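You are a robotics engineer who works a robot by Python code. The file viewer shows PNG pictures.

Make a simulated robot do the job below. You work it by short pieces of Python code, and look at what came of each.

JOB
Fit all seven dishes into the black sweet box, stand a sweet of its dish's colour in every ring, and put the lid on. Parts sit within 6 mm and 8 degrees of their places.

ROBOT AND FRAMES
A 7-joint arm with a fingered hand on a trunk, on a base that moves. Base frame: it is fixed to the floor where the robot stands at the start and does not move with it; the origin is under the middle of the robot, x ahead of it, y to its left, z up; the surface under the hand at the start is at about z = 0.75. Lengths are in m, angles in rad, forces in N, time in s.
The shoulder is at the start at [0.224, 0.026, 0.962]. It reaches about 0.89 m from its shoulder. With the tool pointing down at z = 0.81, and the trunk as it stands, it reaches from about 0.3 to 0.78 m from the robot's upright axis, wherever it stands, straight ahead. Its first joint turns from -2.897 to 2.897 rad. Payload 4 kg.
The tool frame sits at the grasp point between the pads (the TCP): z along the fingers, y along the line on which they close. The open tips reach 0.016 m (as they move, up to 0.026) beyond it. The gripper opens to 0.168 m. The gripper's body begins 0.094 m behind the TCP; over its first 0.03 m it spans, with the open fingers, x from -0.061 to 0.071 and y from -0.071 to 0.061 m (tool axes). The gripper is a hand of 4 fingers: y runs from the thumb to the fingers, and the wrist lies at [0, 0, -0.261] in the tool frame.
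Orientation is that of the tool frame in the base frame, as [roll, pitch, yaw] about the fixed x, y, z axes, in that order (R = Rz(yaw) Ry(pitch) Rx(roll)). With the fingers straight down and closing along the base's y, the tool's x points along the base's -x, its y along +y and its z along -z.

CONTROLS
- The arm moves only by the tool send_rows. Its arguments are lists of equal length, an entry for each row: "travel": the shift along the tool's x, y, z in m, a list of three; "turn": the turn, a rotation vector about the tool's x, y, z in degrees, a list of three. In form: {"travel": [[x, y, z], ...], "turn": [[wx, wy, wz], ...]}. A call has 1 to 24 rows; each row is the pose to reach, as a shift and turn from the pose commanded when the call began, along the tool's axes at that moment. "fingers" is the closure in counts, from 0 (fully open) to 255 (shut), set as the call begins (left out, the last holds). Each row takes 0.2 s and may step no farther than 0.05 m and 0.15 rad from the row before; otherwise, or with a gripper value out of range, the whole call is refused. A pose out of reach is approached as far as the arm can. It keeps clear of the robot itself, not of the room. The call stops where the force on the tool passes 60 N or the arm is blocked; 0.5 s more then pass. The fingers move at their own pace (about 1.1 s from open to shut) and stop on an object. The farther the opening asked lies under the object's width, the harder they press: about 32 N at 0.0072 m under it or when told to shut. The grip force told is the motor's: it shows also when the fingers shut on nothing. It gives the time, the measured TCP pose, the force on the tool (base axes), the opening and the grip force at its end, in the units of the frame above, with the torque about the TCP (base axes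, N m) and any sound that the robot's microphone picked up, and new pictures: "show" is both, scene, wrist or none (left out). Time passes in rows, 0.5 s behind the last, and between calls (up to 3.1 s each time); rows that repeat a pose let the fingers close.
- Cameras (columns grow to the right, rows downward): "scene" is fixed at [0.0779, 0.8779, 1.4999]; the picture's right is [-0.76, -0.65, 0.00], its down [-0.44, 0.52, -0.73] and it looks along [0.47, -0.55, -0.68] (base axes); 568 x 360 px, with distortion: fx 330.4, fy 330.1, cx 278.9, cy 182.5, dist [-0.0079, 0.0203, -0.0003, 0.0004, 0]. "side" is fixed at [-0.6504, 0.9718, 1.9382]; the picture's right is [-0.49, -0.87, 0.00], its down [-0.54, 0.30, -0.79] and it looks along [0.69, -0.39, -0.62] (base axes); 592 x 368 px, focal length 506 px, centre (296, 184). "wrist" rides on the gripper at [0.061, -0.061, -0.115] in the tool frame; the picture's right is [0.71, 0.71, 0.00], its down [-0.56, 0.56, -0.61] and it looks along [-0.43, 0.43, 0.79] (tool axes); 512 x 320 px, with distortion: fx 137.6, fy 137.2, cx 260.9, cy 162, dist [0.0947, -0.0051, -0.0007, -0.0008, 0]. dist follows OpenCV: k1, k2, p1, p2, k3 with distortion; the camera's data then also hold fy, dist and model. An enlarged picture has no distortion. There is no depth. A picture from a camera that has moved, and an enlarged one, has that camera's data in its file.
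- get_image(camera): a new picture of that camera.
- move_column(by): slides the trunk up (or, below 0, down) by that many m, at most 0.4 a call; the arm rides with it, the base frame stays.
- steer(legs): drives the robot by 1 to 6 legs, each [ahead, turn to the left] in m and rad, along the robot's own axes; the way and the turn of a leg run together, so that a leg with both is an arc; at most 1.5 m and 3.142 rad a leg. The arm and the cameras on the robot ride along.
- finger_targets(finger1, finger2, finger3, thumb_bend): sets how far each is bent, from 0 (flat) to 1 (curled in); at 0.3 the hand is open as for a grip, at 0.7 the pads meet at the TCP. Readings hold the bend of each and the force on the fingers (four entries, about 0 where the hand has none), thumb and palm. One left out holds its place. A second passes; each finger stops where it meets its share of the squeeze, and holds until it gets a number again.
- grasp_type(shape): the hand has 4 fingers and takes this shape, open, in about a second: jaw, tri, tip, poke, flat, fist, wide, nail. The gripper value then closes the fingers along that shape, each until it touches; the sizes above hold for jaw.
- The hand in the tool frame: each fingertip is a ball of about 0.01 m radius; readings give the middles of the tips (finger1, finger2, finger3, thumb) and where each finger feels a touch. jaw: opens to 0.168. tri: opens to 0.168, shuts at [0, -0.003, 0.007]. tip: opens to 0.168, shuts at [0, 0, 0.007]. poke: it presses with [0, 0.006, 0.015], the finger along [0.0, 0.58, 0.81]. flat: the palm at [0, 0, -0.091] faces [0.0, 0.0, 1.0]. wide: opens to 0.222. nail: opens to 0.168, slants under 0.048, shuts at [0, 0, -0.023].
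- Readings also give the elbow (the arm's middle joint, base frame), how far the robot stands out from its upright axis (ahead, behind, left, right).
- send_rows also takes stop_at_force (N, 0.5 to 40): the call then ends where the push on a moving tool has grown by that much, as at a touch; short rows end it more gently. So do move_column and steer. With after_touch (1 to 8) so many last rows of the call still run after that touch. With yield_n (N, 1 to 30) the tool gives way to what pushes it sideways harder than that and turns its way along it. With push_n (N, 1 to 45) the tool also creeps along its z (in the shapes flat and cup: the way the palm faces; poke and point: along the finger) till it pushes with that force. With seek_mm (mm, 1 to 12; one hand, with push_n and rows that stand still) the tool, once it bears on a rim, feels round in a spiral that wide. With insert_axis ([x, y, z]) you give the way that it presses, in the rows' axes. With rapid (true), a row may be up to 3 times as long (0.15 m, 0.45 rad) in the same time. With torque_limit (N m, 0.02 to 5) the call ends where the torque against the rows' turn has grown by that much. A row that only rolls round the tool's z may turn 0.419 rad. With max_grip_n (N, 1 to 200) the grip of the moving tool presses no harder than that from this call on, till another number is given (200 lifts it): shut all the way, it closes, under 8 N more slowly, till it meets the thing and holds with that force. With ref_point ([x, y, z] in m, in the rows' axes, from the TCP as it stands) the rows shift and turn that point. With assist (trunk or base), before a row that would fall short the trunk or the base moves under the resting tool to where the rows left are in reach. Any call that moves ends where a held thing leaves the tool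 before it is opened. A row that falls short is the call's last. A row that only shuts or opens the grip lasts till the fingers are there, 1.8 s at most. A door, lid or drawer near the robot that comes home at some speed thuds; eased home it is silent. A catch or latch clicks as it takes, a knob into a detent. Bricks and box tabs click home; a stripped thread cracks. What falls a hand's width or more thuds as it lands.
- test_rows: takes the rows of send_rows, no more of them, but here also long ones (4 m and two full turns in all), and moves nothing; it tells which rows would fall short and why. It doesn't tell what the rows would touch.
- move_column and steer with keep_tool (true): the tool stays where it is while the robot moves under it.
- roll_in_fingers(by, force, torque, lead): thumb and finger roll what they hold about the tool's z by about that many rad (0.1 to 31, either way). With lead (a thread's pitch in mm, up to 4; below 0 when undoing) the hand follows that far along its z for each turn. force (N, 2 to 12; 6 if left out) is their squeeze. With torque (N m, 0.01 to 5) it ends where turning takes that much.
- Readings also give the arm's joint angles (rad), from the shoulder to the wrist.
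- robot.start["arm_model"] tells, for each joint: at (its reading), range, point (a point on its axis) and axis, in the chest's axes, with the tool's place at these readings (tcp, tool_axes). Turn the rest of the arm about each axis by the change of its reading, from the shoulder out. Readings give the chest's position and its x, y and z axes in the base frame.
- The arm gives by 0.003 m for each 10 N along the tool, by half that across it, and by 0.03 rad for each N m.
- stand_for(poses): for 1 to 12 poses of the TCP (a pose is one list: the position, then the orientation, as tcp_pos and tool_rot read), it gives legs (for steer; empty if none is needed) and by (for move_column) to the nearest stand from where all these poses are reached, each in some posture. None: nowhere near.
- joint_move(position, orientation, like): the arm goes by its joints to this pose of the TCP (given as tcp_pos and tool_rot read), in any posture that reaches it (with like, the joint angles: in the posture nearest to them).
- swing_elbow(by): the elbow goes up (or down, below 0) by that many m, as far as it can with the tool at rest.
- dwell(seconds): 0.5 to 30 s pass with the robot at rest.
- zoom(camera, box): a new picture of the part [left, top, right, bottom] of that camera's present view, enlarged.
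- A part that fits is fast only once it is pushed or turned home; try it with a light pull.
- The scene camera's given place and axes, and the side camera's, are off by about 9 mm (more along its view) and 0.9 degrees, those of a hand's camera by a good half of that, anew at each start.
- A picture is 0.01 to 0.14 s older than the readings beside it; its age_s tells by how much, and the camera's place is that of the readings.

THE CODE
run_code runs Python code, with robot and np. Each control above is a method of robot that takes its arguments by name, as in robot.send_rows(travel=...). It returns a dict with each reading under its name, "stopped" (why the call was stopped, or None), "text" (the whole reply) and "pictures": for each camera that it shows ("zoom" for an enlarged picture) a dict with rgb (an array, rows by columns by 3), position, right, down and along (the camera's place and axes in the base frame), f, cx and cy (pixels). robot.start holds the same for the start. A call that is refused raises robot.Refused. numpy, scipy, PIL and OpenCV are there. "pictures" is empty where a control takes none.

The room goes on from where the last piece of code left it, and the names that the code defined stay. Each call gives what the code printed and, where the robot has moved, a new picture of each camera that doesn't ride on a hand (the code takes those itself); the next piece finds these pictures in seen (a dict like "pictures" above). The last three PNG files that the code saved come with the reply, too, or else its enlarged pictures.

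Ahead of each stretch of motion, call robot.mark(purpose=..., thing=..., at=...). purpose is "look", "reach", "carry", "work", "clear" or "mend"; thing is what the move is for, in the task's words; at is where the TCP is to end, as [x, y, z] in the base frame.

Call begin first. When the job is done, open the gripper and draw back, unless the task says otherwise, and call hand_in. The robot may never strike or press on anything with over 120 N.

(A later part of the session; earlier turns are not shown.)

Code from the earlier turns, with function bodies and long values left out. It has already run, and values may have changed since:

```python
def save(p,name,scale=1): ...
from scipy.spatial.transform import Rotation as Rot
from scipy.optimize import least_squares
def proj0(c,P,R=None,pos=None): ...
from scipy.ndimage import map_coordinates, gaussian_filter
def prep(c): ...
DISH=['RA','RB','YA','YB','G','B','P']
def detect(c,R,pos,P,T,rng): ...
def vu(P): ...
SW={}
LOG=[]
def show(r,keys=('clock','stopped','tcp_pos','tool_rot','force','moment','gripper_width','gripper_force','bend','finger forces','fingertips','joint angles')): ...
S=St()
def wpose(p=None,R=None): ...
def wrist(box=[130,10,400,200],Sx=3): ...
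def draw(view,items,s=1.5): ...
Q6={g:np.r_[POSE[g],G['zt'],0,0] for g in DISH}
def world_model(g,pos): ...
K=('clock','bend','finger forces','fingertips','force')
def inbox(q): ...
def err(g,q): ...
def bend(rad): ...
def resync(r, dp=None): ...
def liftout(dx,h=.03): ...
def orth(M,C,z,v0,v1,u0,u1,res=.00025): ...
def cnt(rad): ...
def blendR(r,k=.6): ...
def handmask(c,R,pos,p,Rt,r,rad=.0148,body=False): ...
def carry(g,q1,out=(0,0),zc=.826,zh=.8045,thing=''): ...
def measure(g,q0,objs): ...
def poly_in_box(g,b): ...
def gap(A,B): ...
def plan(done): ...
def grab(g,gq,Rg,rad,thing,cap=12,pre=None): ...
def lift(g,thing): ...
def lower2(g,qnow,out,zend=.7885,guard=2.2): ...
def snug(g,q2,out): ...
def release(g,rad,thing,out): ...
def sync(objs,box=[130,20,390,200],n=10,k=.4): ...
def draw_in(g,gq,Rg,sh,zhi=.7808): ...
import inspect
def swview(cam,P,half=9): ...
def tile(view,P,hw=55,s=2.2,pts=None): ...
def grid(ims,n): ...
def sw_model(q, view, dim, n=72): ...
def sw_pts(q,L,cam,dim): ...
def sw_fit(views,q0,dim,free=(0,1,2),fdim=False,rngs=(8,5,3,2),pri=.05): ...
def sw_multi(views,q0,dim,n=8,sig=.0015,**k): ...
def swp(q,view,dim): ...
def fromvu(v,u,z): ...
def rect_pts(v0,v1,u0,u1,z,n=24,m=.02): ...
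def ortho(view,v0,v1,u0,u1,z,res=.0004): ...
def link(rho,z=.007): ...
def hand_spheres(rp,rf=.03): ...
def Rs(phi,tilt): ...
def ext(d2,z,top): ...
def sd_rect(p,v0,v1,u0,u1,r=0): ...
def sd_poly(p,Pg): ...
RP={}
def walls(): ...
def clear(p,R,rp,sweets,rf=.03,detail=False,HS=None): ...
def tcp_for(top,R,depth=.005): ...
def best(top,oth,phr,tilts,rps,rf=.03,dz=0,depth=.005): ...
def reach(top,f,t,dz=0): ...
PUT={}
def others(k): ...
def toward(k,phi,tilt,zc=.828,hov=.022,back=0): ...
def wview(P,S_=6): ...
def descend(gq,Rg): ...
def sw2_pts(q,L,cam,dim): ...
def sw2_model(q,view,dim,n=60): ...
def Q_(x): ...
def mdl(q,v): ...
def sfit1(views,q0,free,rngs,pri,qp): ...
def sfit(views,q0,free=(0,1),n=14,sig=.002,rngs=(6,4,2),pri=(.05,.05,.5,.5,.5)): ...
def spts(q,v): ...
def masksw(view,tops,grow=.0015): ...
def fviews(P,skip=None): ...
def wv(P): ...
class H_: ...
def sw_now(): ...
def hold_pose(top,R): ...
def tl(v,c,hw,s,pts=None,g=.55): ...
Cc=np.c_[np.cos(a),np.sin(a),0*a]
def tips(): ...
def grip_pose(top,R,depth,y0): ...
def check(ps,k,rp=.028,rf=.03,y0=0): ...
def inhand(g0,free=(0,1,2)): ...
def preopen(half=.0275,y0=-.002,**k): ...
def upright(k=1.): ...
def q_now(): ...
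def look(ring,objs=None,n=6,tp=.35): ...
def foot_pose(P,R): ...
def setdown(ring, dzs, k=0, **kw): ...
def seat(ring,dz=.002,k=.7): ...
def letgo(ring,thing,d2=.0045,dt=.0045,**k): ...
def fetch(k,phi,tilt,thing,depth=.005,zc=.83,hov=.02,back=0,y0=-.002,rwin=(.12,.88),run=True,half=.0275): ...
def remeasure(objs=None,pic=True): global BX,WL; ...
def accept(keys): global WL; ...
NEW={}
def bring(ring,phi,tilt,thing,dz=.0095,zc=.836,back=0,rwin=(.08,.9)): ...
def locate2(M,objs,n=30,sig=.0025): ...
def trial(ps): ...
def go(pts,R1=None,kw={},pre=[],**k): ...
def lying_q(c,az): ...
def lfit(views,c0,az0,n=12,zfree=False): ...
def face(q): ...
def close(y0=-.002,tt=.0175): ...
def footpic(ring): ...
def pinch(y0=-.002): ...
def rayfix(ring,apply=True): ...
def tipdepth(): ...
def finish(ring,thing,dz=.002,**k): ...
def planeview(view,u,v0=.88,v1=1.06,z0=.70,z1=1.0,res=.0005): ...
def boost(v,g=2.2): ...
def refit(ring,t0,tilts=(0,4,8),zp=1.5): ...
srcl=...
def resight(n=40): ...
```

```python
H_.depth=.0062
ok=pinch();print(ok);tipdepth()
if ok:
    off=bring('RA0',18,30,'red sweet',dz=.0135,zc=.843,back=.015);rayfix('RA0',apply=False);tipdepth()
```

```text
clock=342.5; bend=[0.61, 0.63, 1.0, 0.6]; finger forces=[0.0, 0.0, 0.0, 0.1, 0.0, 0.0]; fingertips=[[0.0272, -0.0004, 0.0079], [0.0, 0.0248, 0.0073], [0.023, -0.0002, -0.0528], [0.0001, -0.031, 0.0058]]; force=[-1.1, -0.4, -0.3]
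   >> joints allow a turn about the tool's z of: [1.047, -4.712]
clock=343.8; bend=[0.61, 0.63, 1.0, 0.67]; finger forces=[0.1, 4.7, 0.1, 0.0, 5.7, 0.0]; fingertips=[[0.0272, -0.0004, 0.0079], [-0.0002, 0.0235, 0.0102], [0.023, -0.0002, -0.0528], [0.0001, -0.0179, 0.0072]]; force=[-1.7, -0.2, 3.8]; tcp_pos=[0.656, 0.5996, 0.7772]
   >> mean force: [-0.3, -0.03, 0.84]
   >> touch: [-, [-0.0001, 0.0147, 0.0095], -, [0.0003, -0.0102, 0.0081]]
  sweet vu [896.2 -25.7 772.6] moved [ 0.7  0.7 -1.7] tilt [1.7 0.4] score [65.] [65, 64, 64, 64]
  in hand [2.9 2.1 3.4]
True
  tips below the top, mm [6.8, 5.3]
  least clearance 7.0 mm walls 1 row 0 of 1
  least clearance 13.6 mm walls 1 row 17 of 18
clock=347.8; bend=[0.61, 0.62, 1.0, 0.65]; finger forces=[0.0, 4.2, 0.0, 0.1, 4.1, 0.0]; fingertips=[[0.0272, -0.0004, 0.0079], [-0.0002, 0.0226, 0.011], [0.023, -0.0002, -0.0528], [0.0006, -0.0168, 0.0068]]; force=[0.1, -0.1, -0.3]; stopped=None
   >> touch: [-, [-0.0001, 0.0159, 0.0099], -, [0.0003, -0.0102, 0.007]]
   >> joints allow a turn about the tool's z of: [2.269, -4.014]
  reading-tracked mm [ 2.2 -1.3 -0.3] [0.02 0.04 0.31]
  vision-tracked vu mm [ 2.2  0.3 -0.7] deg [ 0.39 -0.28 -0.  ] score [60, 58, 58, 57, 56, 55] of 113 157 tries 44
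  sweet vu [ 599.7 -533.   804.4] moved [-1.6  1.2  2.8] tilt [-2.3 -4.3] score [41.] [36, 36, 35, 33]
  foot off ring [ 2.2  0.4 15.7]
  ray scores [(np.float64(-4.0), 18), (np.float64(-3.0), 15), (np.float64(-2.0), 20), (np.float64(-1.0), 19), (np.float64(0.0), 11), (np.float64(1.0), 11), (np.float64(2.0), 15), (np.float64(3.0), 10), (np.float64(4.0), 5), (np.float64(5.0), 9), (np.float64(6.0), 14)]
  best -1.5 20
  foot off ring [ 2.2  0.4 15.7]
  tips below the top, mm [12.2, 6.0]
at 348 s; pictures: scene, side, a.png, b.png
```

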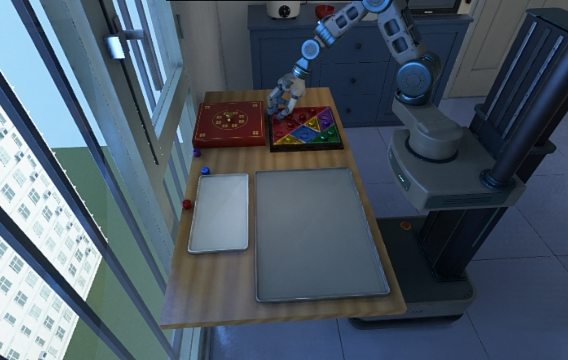

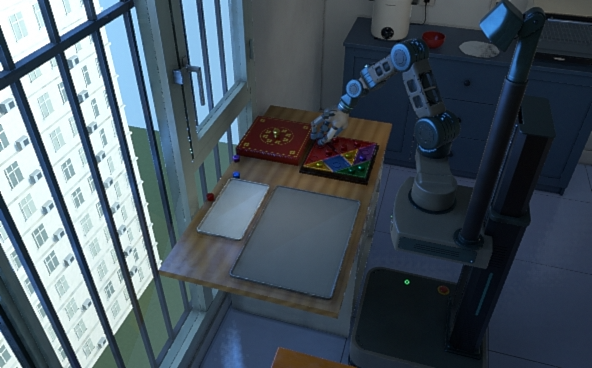

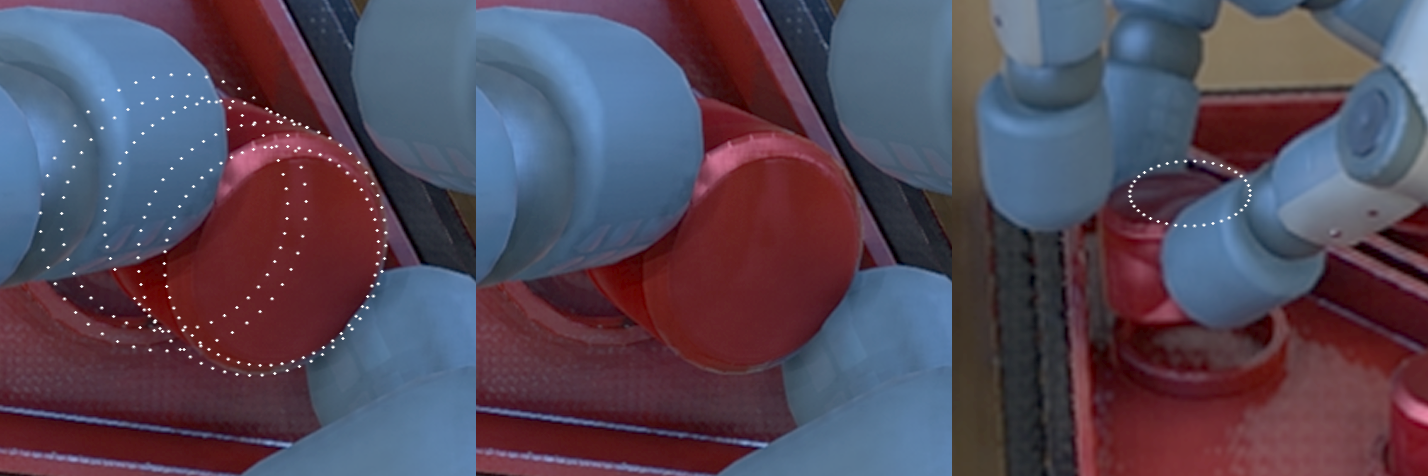

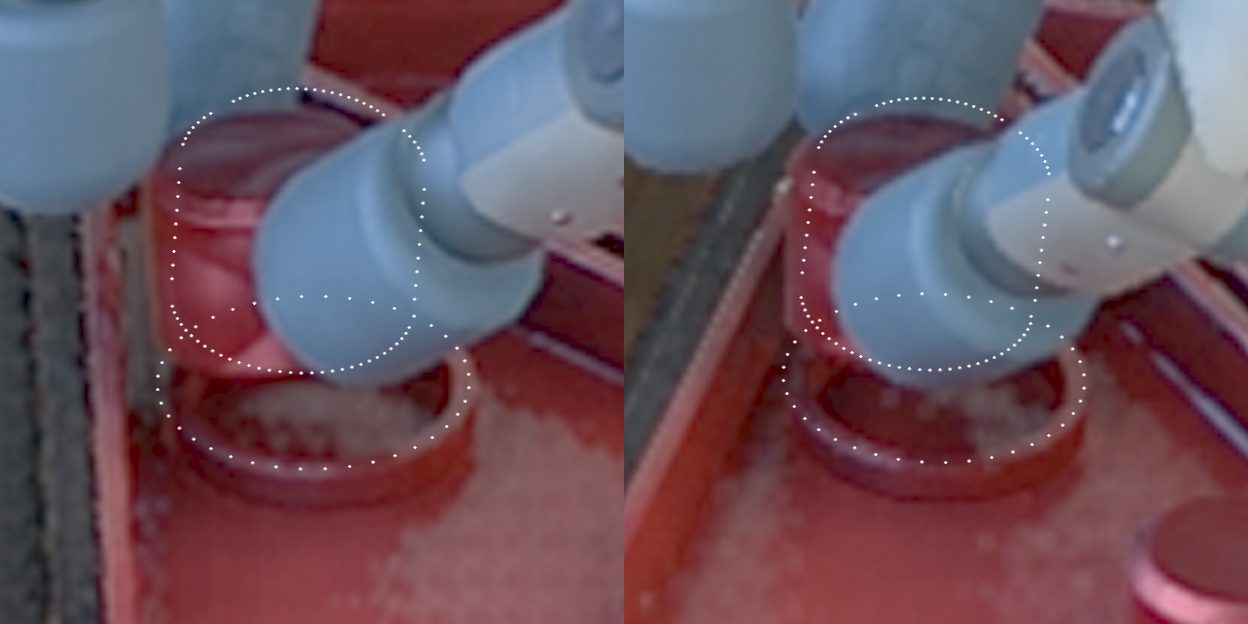

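```python
remeasure(pic=False)
accept([k for k in NEW if NEW[k][1]>75])
M=wrist([110,20,410,225],Sx=4);masksw((M,*wpose()),[sw_now()]+list(PUT.values()),.004)
S.p,S.R,R,pos=locate2(M,DISH+['X','L']);save((255*(draw((M,R,pos),[(o,Q6[o]) for o in DISH+['X','L']],.9)/255.)**.75).astype(np.uint8),'c.png')
q=refit('RA0',np.array([.003,.0062,.003]),tilts=(3,7,10));rayfix('RA0',apply=False)
```

```text
X moved [-0.1  0.1] -0.04 score 323
  RA moved [-0.5  1.5] -0.24 score 190
  RB moved [-0.1  0.2] -0.02 score 109
  YA moved [-0.   0.1] 0.0 score 141
  YB moved [-0.5  1. ] -0.33 score 132
  G moved [0. 0.] -0.01 score 143
  B moved [0.1 0.2] -0.03 score 238
  P moved [0.  0.2] -0.04 score 230
  vision-tracked vu mm [0.6 3.  4.9] deg [-0.04  0.54  0.18] score [95, 95, 93, 86, 85, 85] of 158 190 tries 21
   43 [ 4.2 -0.3 17.6] [5.7 1.4]
   42 [ 4.3 -0.3 17.7] [5.8 1.6]
   42 [ 4.2 -0.5 17.9] [6.9 1.7]
   41 [ 4.1 -0.9 17.8] [8.6 1.2]
   38 [ 4.6 -0.4 18.6] [1.2 1. ]
  ray scores [(np.float64(-4.0), 41), (np.float64(-3.0), 37), (np.float64(-2.0), 26), (np.float64(-1.0), 19), (np.float64(0.0), 13), (np.float64(1.0), 13), (np.float64(2.0), 16), (np.float64(3.0), 10), (np.float64(4.0), 6), (np.float64(5.0), 8), (np.float64(6.0), 11)]
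  best -4.0 41
  foot off ring [ 3.8  1.7 17.7]
at 348 s; pictures: c.png, a.png, b.png
```

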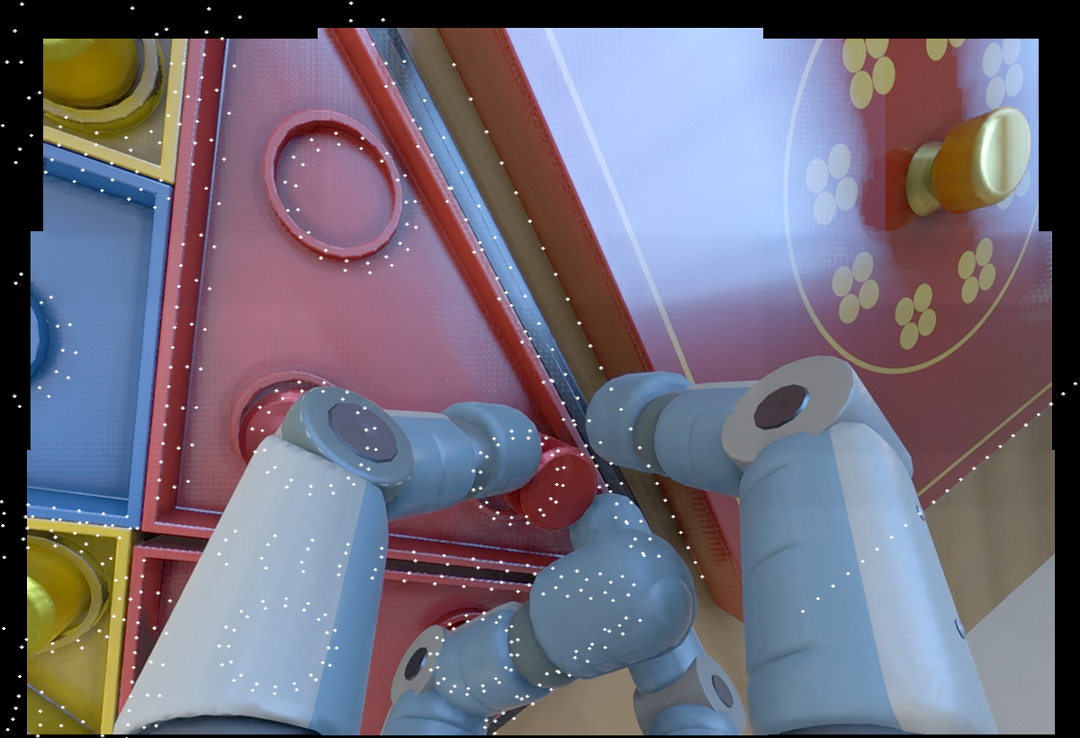

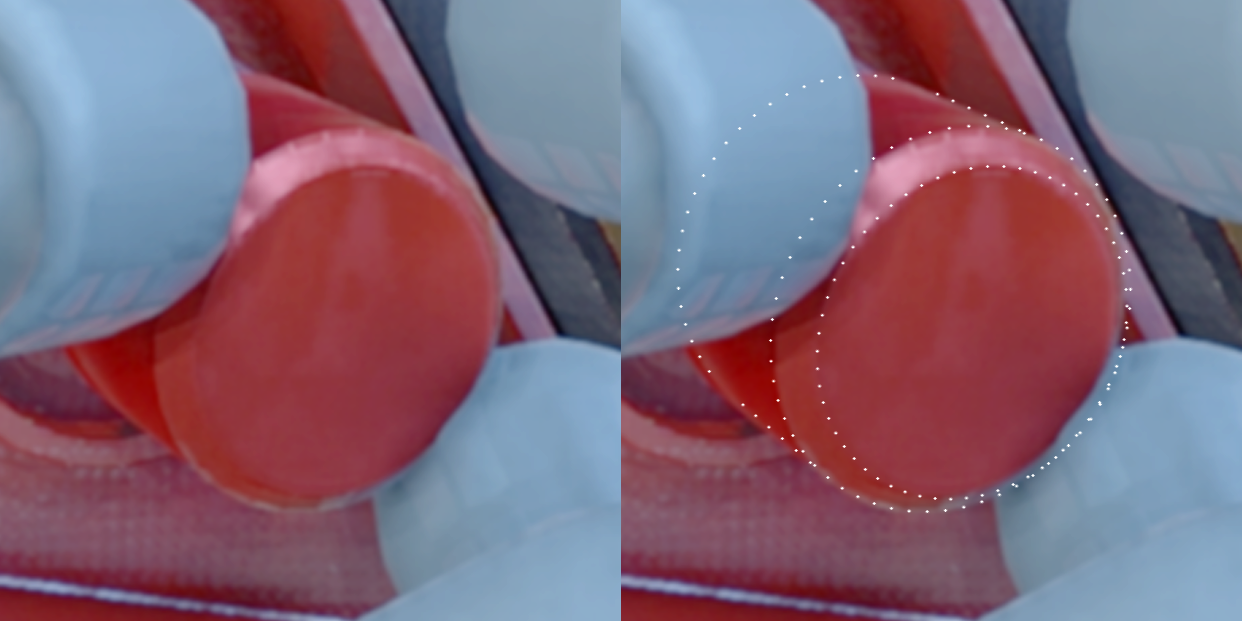

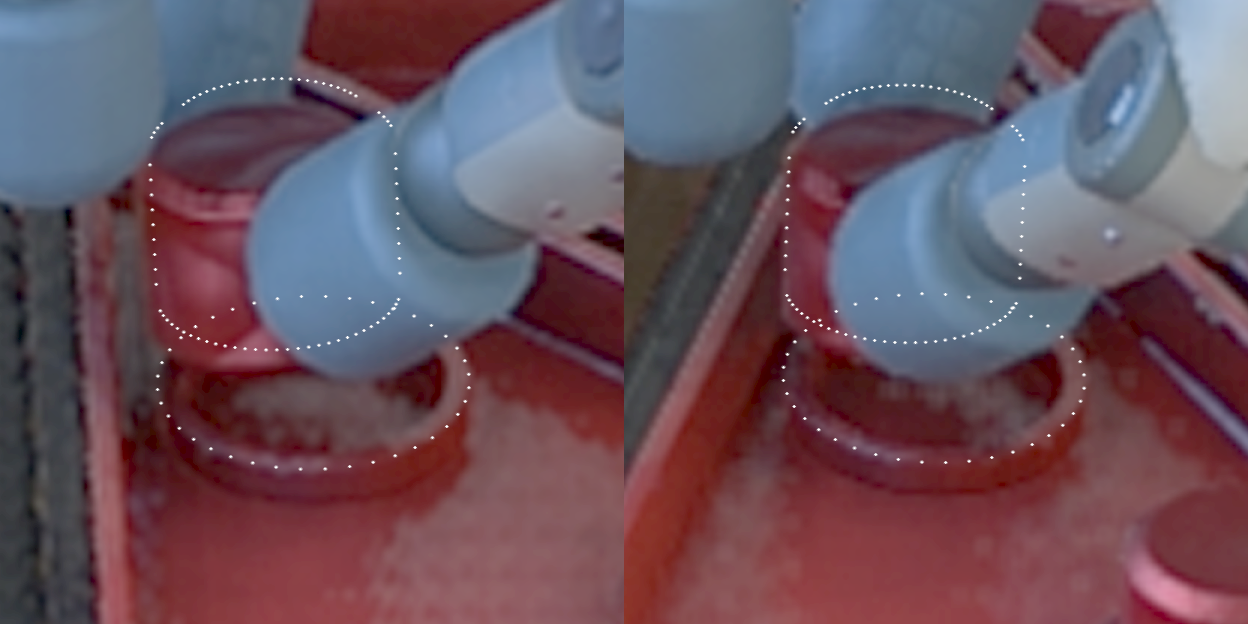

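```python
def locate2(M,objs,span=.006,p0=None):
    if p0 is not None: S.p=p0
    R0_,pos0=wpose();L=[world_model(g,pos0) for g in objs];P=np.vstack([m[0] for m in L]);T=np.vstack([m[1] for m in L])
    fr=((P-pos0)@R0_)[:,2]>0.05;P=P[fr];T=T[fr];uv=proj0(M,P,R0_,pos0);H,W=M['mask'].shape
    ins=(uv[:,0]>0)&(uv[:,0]<W-1)&(uv[:,1]>0)&(uv[:,1]<H-1);P,T,uv=P[ins],T[ins],uv[ins];m=M['mask'][uv[:,1].astype(int),uv[:,0].astype(int)]>0;P,T,uv=P[m],T[m],uv[m]
    t=proj0(M,P+T*1e-4,R0_,pos0)-uv;t/=np.linalg.norm(t,axis=1)[:,None];nor=np.c_[-t[:,1],t[:,0]]
    fl=gaussian_filter(prep(M),(1.,1.,0));gy,gx=np.gradient(fl,axis=(0,1));Jxx,Jxy,Jyy=[(a*b).sum(2) for a,b in ((gx,gx),(gx,gy),(gy,gy))]
    g=np.arange(-span,span+1e-6,.00075);D=np.stack(np.meshgrid(g,g,g,indexing='ij'),-1).reshape(-1,3);sc=np.zeros(len(D))
    for i in range(0,len(D),500):
        u=proj0(M,P[None]-D[i:i+500,None],R0_,pos0);x=np.rint(u[...,0]).astype(int).clip(0,W-1);y=np.rint(u[...,1]).astype(int).clip(0,H-1)
        a=Jxx[y,x]*nor[:,0]**2+2*Jxy[y,x]*nor[:,0]*nor[:,1]+Jyy[y,x]*nor[:,1]**2;b=Jxx[y,x]+Jyy[y,x]-a
        sc[i:i+500]=(np.minimum(np.sqrt(np.maximum(a-3*b,0))/3,1)*M['mask'][y,x]).sum(1)
    seeds=[]
    for i in np.argsort(-sc):
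        if all(np.linalg.norm(D[i]-s)>.0016 for s in seeds): seeds.append(D[i])
        if len(seeds)>=12: break
    def f(x):
        Rt=Rot.from_rotvec(x[:3]).as_matrix()@S.R;return wpose(S.p+x[3:],Rt)
    best=[];w=np.array([1/.002]*3+[1/.01]*3)
    for s0 in seeds:
        x=np.r_[0,0,0,s0]
        for rng in (4,3,2,1.5):
            e,nn,ok,st=detect(M,*f(x),P,T,rng)
            x=least_squares(lambda x:np.r_[(np.sum((proj0(M,P,*f(x))-e)*nn,1)*np.minimum(1,st/10))[ok],x*w*.5],x,loss='cauchy',f_scale=max(.5,rng/4),x_scale=.001,max_nfev=15).x
        d=np.sum((proj0(M,P,*f(x))-e)*nn,1);best.append((np.sum(ok*np.minimum(st/10,1)*np.exp(-d**2/.72)),x,ok.sum()))
    best.sort(key=lambda t:-t[0]);sc,x,k=best[0]
    print('  vision-tracked vu mm',(vu(x[3:])*1000).round(1),'deg',np.degrees(vu(x[:3])).round(2),'score',[round(b[0]) for b in best[:6]],'of',k,len(P))
    return S.p+x[3:],Rot.from_rotvec(x[:3]).as_matrix()@S.R,*f(x)
S.R=LOG[-1][1].copy();blendR(S.r,.5)
M=wrist([110,20,410,225],Sx=4);masksw((M,*wpose(LOG[-1][0])),[LOG[-1][0]+S.R@H_.t]+list(PUT.values()),.004)
S.p,S.R,R,pos=locate2(M,DISH+['X','L'],p0=LOG[-1][0].copy());save((255*(draw((M,R,pos),[(o,Q6[o]) for o in DISH+['X','L']],.9)/255.)**.75).astype(np.uint8),'c.png')
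q=refit('RA0',np.array([.003,.0062,.003]),tilts=(3,7,10));rayfix('RA0',apply=False)
```

```text
vision-tracked vu mm [ 4.6 -1.2 -0.6] deg [0.22 0.1  0.12] score [104, 93, 89, 87, 87, 80] of 151 198
   43 [ 6.1 -4.9 12.8] [5.5 1.2]
   42 [ 6.2 -4.9 12.8] [5.7 1.6]
   41 [ 6.2 -5.  13. ] [6.5 1.7]
   40 [ 6.1 -5.6 13. ] [8.6 1.1]
   37 [ 6.6 -5.1 13.6] [1.2 1. ]
  ray scores [(np.float64(-4.0), 14), (np.float64(-3.0), 12), (np.float64(-2.0), 12), (np.float64(-1.0), 28), (np.float64(0.0), 27), (np.float64(1.0), 17), (np.float64(2.0), 21), (np.float64(3.0), 18), (np.float64(4.0), 14), (np.float64(5.0), 14), (np.float64(6.0), 16)]
  best -0.5 33
  foot off ring [ 5.7 -3.  12.9]
at 348 s; pictures: c.png, a.png, b.png
```

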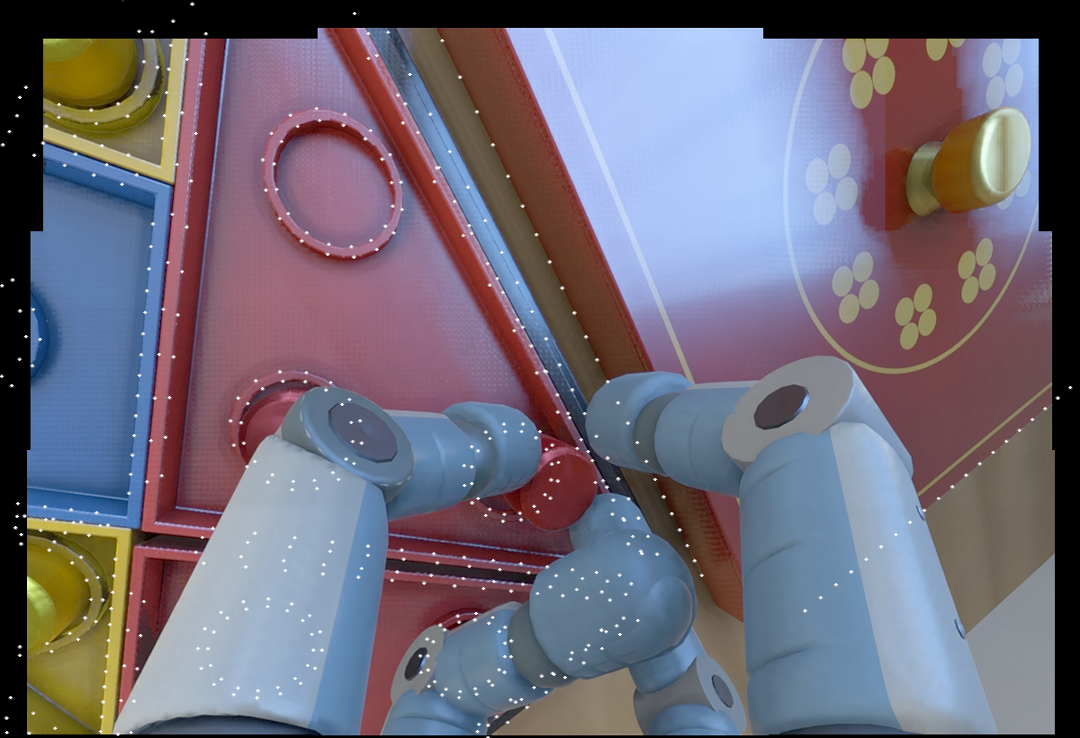

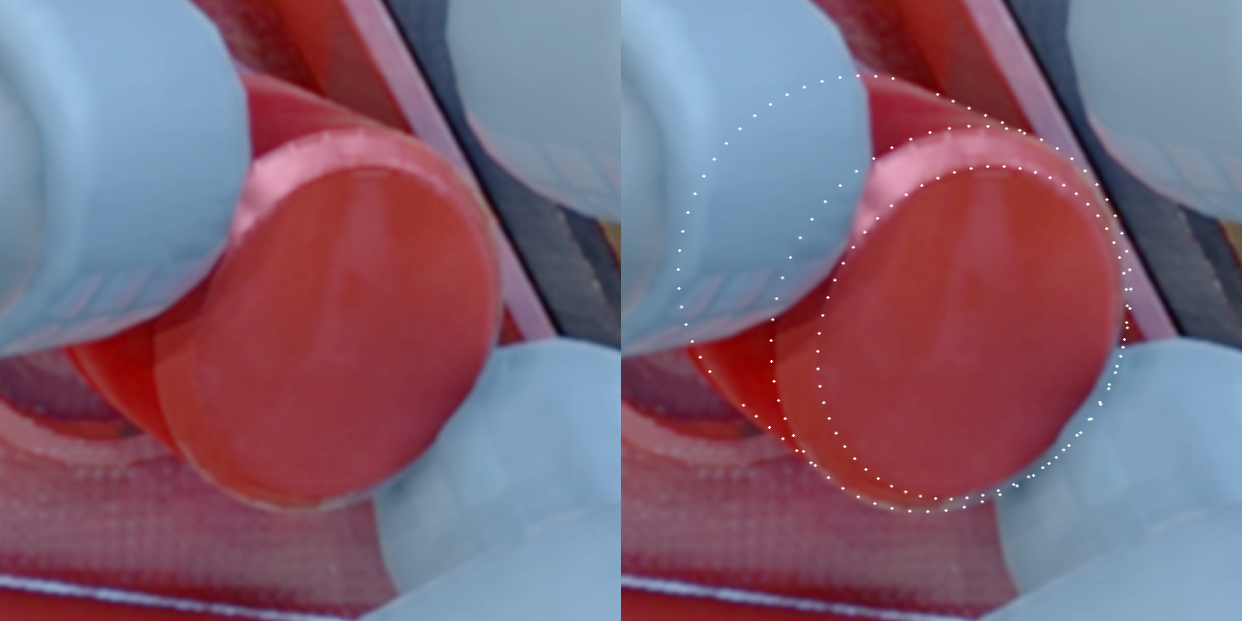

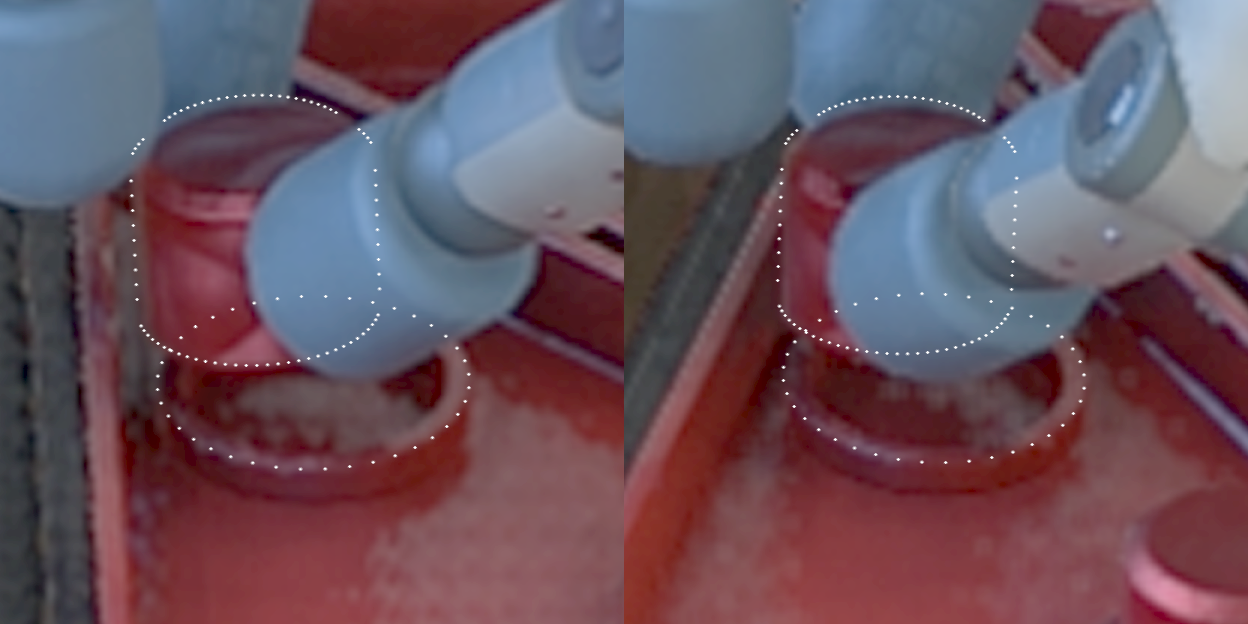

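```python
H_.t=H_.t+S.R.T@fromvu(-.0006,.0002,-.0005)
srcl=srcl.replace("objs=objs or DISH+['X']","objs=objs or DISH+['X','L']").replace("[130,20,390,215]","[110,20,410,225]");exec(srcl)
r=setdown('RA0',(.011,.0095,.008,.0072),k=.85)
off=look('RA0');rayfix('RA0',apply=False);tipdepth()
```

```text
clock=349.0; bend=[0.61, 0.62, 1.0, 0.65]; finger forces=[0.1, 4.3, 0.0, 0.1, 4.0, 0.0]; fingertips=[[0.0272, -0.0004, 0.0079], [-0.0002, 0.0226, 0.011], [0.023, -0.0002, -0.0528], [0.0006, -0.0168, 0.0068]]; force=[-0.2, 1.0, -0.6]; stopped=None; tcp_pos=[0.7933, 0.0263, 0.7977]
   >> touch: [-, [-0.0003, 0.0158, 0.0101], -, [0.0002, -0.0106, 0.0073]]
   >> joints allow a turn about the tool's z of: [2.443, -3.84]
  vision-tracked vu mm [-0.9 -0.9  0.2] deg [-0.01  0.02  0.07] score [113, 113, 113, 94, 93, 90] of 159 186
  sweet vu [ 598.3 -534.4  795.8] moved [ 0.8 -0.4 -0.3] tilt [1.7 0.8] score [46.] [46, 46, 45, 44]
  foot off ring [-0.3 -1.   7.1]
  ray scores [(np.float64(-4.0), 19), (np.float64(-3.0), 13), (np.float64(-2.0), 11), (np.float64(-1.0), 15), (np.float64(0.0), 32), (np.float64(1.0), 39), (np.float64(2.0), 26), (np.float64(3.0), 24), (np.float64(4.0), 25), (np.float64(5.0), 16), (np.float64(6.0), 15)]
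  best 0.5000000000000004 39
  foot off ring [-0.3 -1.   7.1]
  tips below the top, mm [4.9, 5.8]
at 349 s; pictures: scene, side, a.png, b.png
```

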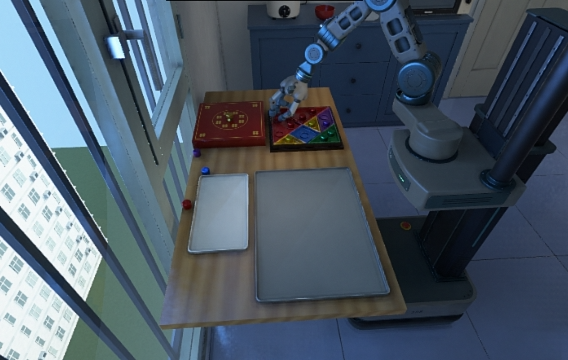

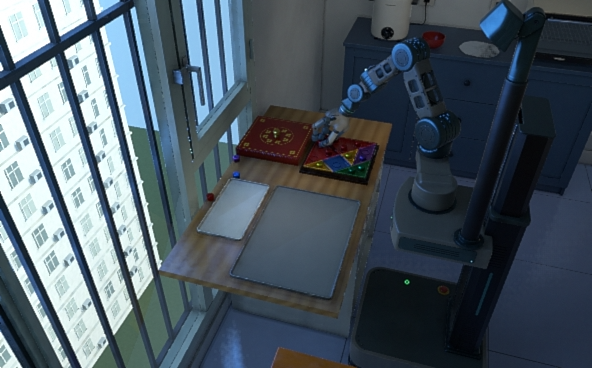

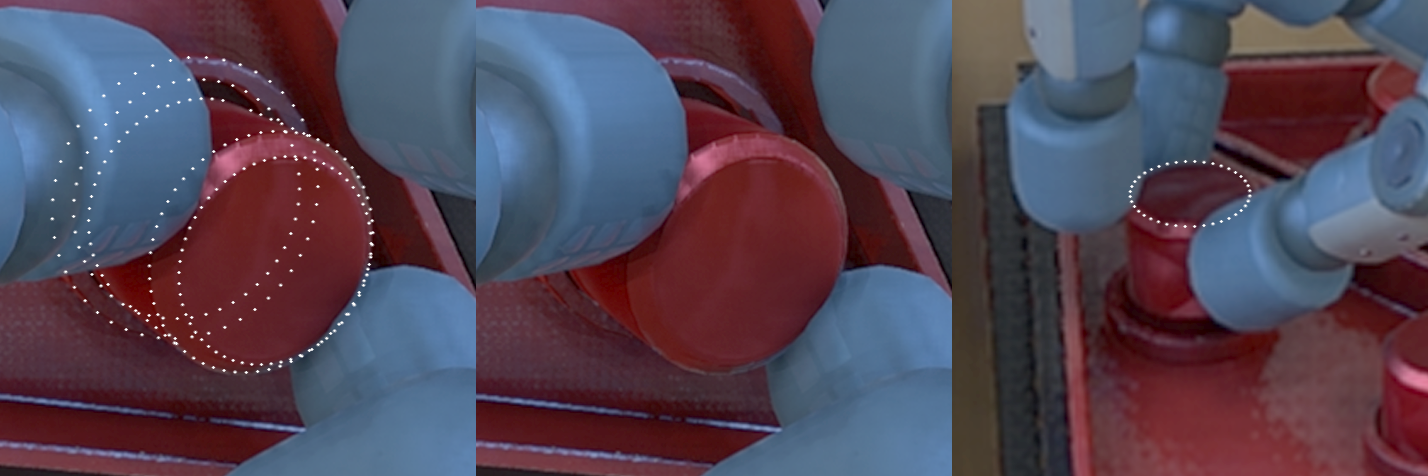

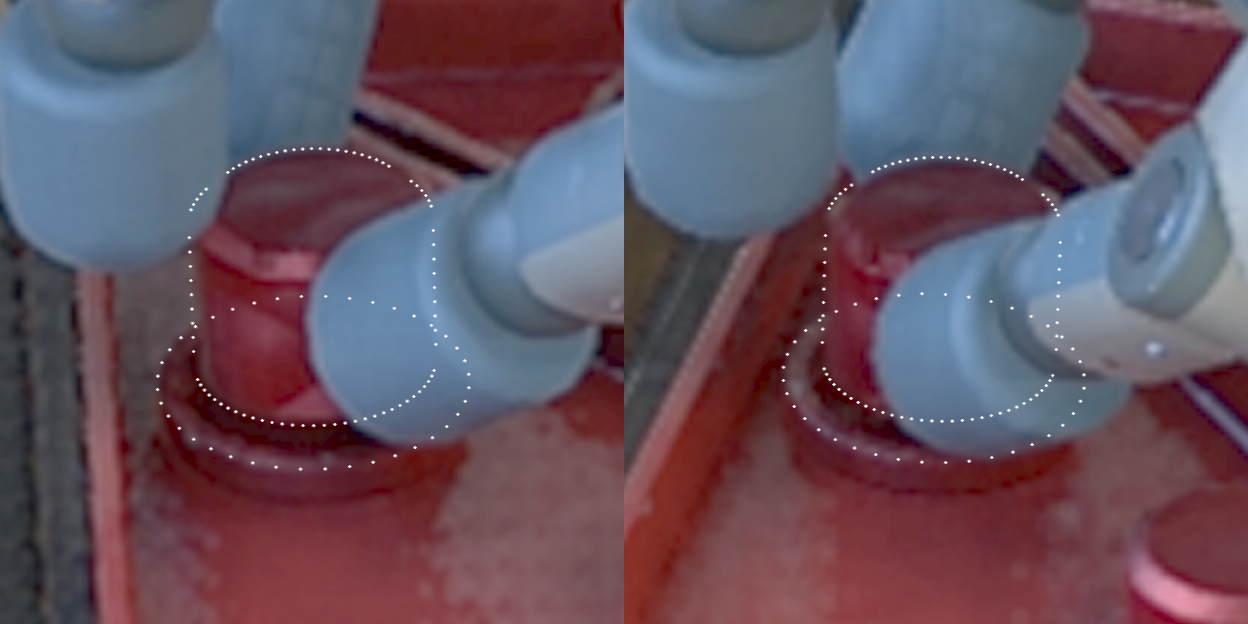

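```python
H_.t=H_.t+S.R.T@fromvu(-.0003,0,.0003)
def letgo(ring,thing,d2=.0045,dt=.0045,**k):
    robot.mark(purpose='clear',thing=thing,at=(S.p+[0,0,.03]).tolist())
    t=np.array(S.r['fingertips']);r=robot.finger_targets(finger2=bend(t[1,1]+d2-.0008),thumb_bend=bend(-t[3,1]+dt-.0008),**k);S.r=r;show(r,K)
    W=wv(RP[ring]);q=sfit([boost(W)],RP[ring]+[0,0,.0012],free=(0,1),n=14,sig=.001,rngs=(4,3,2));V=fviews(RP[ring]);c=RP[ring]-[0,0,.008]
    print('  off ring',(vu(q[:3]-RP[ring])*1000).round(1));PUT[ring]=np.r_[q[:2],.7897]
    save(np.hstack([tl(W,c,140,1.7,pts=spts(q,W),g=.62),tl(W,c,140,1.7,g=.62),tl(V[0],c,70,3.4,pts=Cc*.0115+PUT[ring],g=.62)]),'a.png')
finish('RA0','red sweet',dz=.002,d2=.005,dt=.006)
```

```text
clock=350.3; bend=[0.61, 0.62, 1.0, 0.65]; finger forces=[0.0, 4.4, 0.0, 0.0, 4.7, 0.1]; fingertips=[[0.0272, -0.0004, 0.0079], [-0.0002, 0.0226, 0.011], [0.023, -0.0002, -0.0528], [0.0006, -0.0168, 0.0068]]; force=[-0.3, 0.3, 2.3]; stopped=None; tcp_pos=[0.7935, 0.0272, 0.7928]
   >> touch: [-, [0.0001, 0.0156, 0.0103], -, [0.0002, -0.0104, 0.0067]]
   >> joints allow a turn about the tool's z of: [2.443, -3.84]
  vision-tracked vu mm [0.3 0.1 0.5] deg [-0.05  0.03  0.05] score [112, 112, 111, 94, 88, 85] of 161 184
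  sweet vu [ 598.6 -532.7  793. ] moved [-0.2  0.6  1.8] tilt [2.6 1.6] score [51.] [50, 46, 46, 46]
  foot off ring [-0.2  1.   4.3]
not let go
at 350 s; pictures: scene, side, a.png
```

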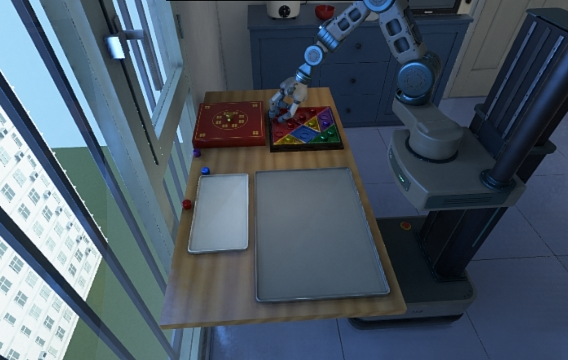

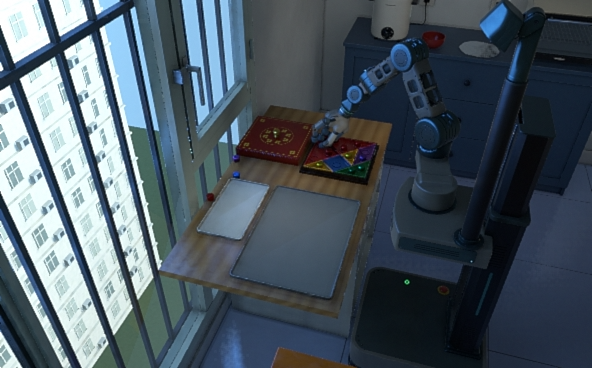

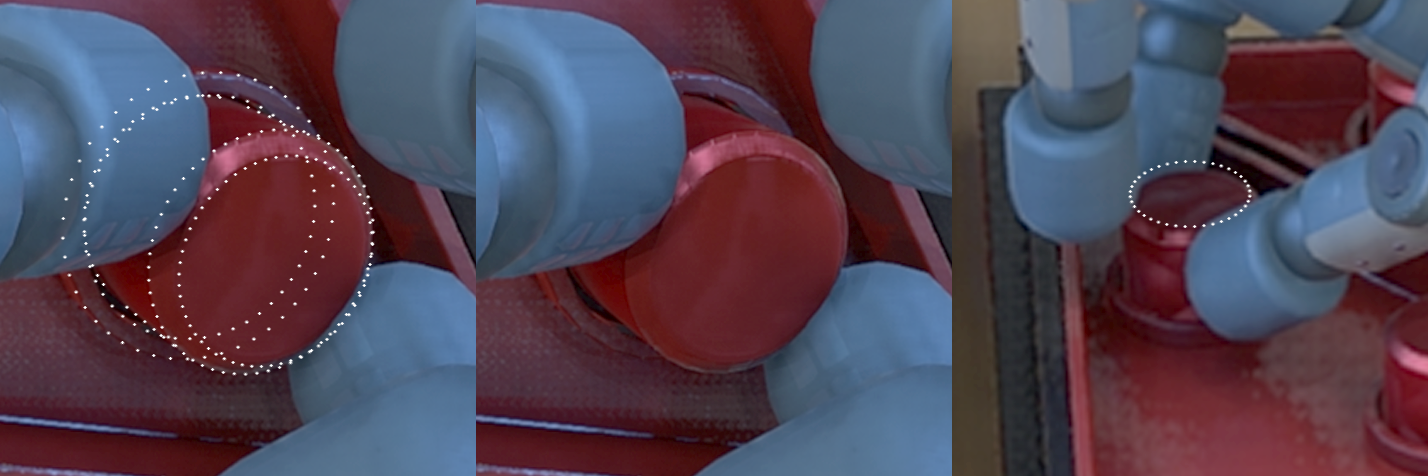

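```python
letgo('RA0','red sweet',d2=.005,dt=.006)
```

```text
clock=351.5; bend=[0.61, 0.59, 1.0, 0.64]; finger forces=[0.1, 0.0, 0.0, 0.1, 0.0, 0.0]; fingertips=[[0.0272, -0.0004, 0.0079], [-0.0005, 0.0311, 0.0083], [0.023, -0.0002, -0.0528], [0.0002, -0.0218, 0.0067]]; force=[1.0, 0.6, 0.8]
   >> mean force: [-0.24, 0.01, 0.56]
  sweet vu [ 598.8 -533.7  789.9] moved [ 0.5 -0.9  0. ] tilt [0. 0.] score [69.] [69, 68, 48, 43]
  off ring [ 0.5 -0.9  1.2]
at 351 s; pictures: scene, side, a.png
```

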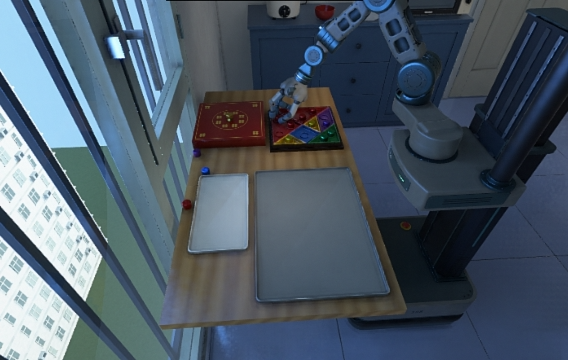

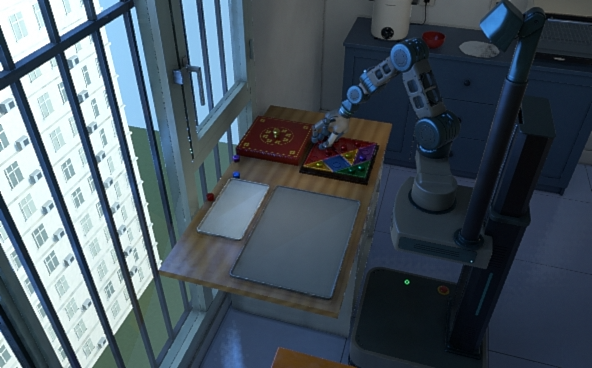

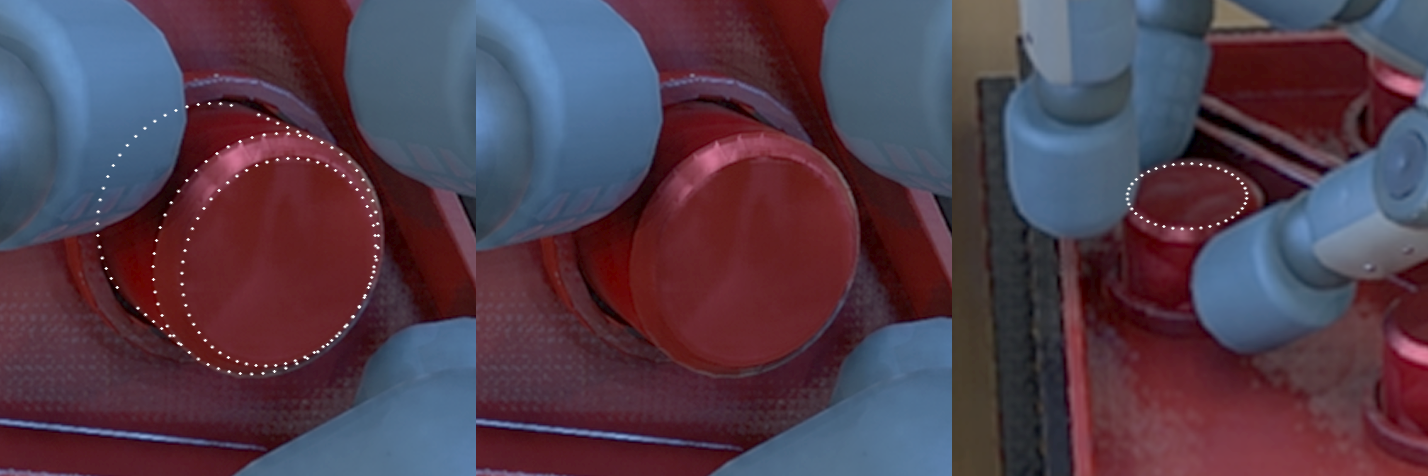

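```python
def preopen(half=.0275,y0=-.002,**k):
    r=robot.finger_targets(finger2=bend(half+y0-.001),thumb_bend=bend(half-y0-.0005),**k);S.r=r;show(r,('clock','fingertips'))
    k=H_.k;W=wv(SW[k]);rs=np.random.RandomState(1);out=[];q0=np.r_[SW[k],0,0];qc=q0.copy()
    for i in range(60):
        if i==30: qc=max(out,key=lambda t:t[0])[1]
        sg=.003 if i<30 else .0012
        q,sc=sfit1([W],qc+np.r_[rs.randn(2)*sg,rs.randn()*.003,0,0],(0,1,2),(6,3,2),(.05,.05,.3,1,1),q0);out.append((sum(sc),q))
    out.sort(key=lambda t:-t[0])
    for sc,q in out[:3]: print('  ',round(sc),(vu(q[:3]-SW[k])*1000).round(1))
    q=out[0][1];S.p-=(q[:3]-SW[k])*[1,1,.85];H_.im=tl(W,SW[k]-[0,0,.008],130,1.8,pts=spts(q,W),g=.65)
    print('  reading-tracked',((np.array(S.r['tcp_pos'])-S.p)*1000).round(1))
ok=fetch('r1',-3,30,'red sweet',depth=.006,zc=.838,back=.015)
```

```text
least clearance 7.0 mm table 1 row 0 of 1
  least clearance 13.6 mm mullion 0 row 14 of 15
clock=355.2; bend=[0.61, 0.61, 1.0, 0.64]; finger forces=[0.0, 0.1, 0.2, 0.0, 0.0, 0.1]; fingertips=[[0.0272, -0.0004, 0.0079], [0.0008, 0.0298, 0.0071], [0.023, -0.0002, -0.0528], [0.0002, -0.0218, 0.0067]]; force=[-0.9, 0.2, 0.3]; stopped=None
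   >> joints allow a turn about the tool's z of: [1.047, -4.712]
  reading-tracked mm [-1.1 -4.3 -0.9] [ 0.07 -0.27 -0.12]
clock=356.0; fingertips=[[0.0272, -0.0004, 0.0079], [0.0001, 0.0242, 0.0066], [0.023, -0.0002, -0.0528], [0.0001, -0.0299, 0.0075]]
   >> mean force: [-0.2, 0.23, 0.29]
   99 [ 1.1 -0.6  0.1]
   99 [ 1.1 -0.7  0. ]
   99 [ 1.1 -0.7  0. ]
  reading-tracked [ 0.1 -4.1 -0.7]
at 356 s; pictures: scene, side, b.png
```

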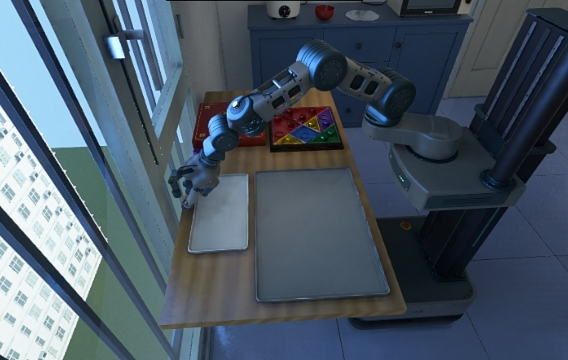

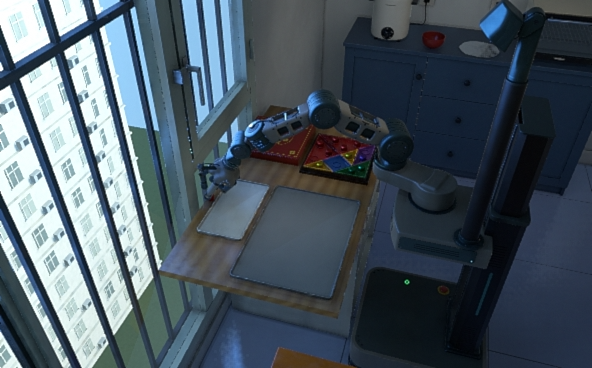

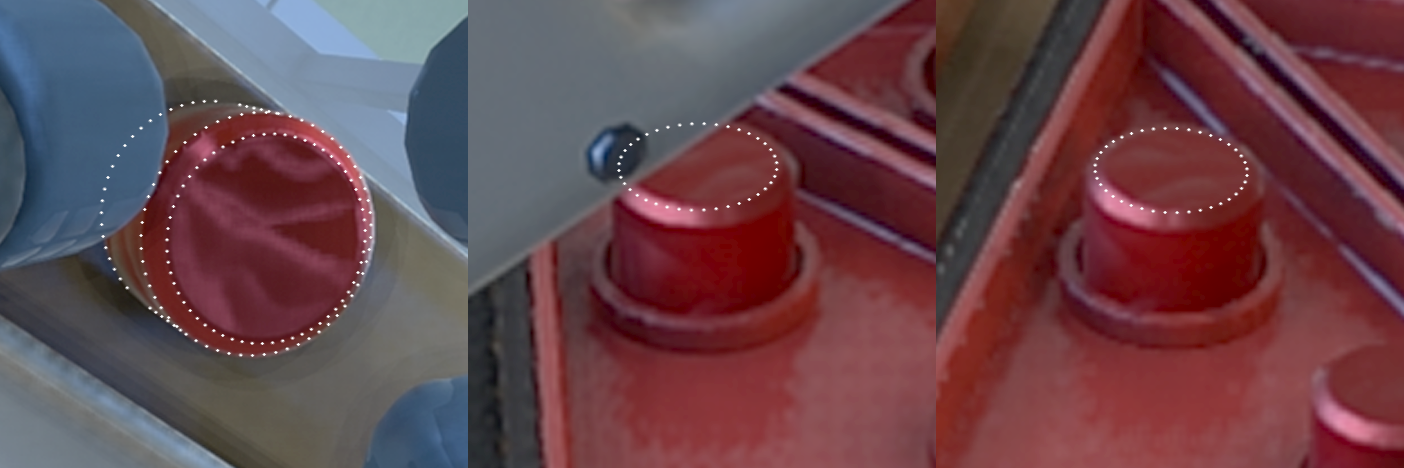

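```python
def expect(tilt=30):
    a=np.radians(tilt);n0=np.array([np.sin(a),0,-np.cos(a)]);b=np.radians(5.5);H_.n=n0*np.cos(b)+np.array([0,np.sin(b),0]);H_.t[1]=tips()[1]+.0032;H_.yy=tips()[1]+.0006
srcb=inspect.getsource(bring).replace('.5*np.cross','.85*np.cross');exec(srcb)
ok=pinch();print(ok);tipdepth()
if ok:
    expect();off=bring('RA2',-18,30,'red sweet',dz=.012,zc=.843,back=.015);rayfix('RA2',apply=False);tipdepth()
```

```text
clock=357.4; bend=[0.61, 0.63, 1.0, 0.6]; finger forces=[0.0, 0.0, 0.0, 0.1, 0.0, 0.0]; fingertips=[[0.0272, -0.0004, 0.0079], [0.0001, 0.0242, 0.0066], [0.023, -0.0002, -0.0528], [0.0001, -0.0299, 0.0075]]; force=[-0.2, -0.8, 0.1]
   >> joints allow a turn about the tool's z of: [1.047, -4.712]
clock=358.6; bend=[0.61, 0.62, 1.0, 0.66]; finger forces=[0.0, 4.4, 0.0, 0.0, 5.1, 0.1]; fingertips=[[0.0272, -0.0004, 0.0079], [-0.0003, 0.0242, 0.0109], [0.023, -0.0002, -0.0528], [0.0006, -0.0174, 0.0065]]; force=[0.2, 0.5, 2.7]; tcp_pos=[0.7196, 0.5402, 0.7739]
   >> mean force: [-0.36, -0.23, 0.85]
   >> touch: [-, [0.001, 0.0171, 0.0114], -, [0.0015, -0.0102, 0.0078]]
  sweet vu [ 900.6 -114.3  774.7] moved [ 1.4 -1.5  0.4] tilt [6.7 2.6] score [60.] [60, 58, 43, 36]
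  in hand [4.5 4.8 2.2]
True
  tips below the top, mm [7.7, 8.2]
  least clearance 2.0 mm walls 3 row 0 of 1
  least clearance 10.0 mm walls 3 row 14 of 15
clock=362.1; bend=[0.61, 0.62, 1.0, 0.65]; finger forces=[0.0, 3.8, 0.1, 0.0, 3.6, 0.0]; fingertips=[[0.0272, -0.0004, 0.0079], [-0.0003, 0.0242, 0.0109], [0.023, -0.0002, -0.0528], [-0.0003, -0.017, 0.0049]]; force=[0.1, -0.5, 0.7]; stopped=None
   >> touch: [-, [0.0015, 0.0171, 0.0093], -, [0.0006, -0.0099, 0.0071]]
   >> joints allow a turn about the tool's z of: [1.222, -4.712]
  reading-tracked mm [-1.  -4.4 -1.3] [ 0.13  0.31 -0.07]
  vision-tracked vu mm [ 1.4 -1.7 -0.5] deg [ 0.31  0.14 -0.13] score [61, 61, 61, 58, 58, 58] of 85 95
  sweet vu [ 601.2 -439.2  800.1] moved [ 0.6  0.9 -0. ] tilt [6.7 1.5] score [52.] [51, 51, 50, 50]
  foot off ring [ 1.5  1.7 11.5]
  ray scores [(np.float64(-4.0), 11), (np.float64(-3.0), 11), (np.float64(-2.0), 20), (np.float64(-1.0), 24), (np.float64(0.0), 21), (np.float64(1.0), 16), (np.float64(2.0), 13), (np.float64(3.0), 10), (np.float64(4.0), 7), (np.float64(5.0), 9), (np.float64(6.0), 8)]
  best -1.0 24
  foot off ring [ 1.5  1.7 11.5]
  tips below the top, mm [6.5, 8.8]
at 362 s; pictures: scene, side, a.png, b.png
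```

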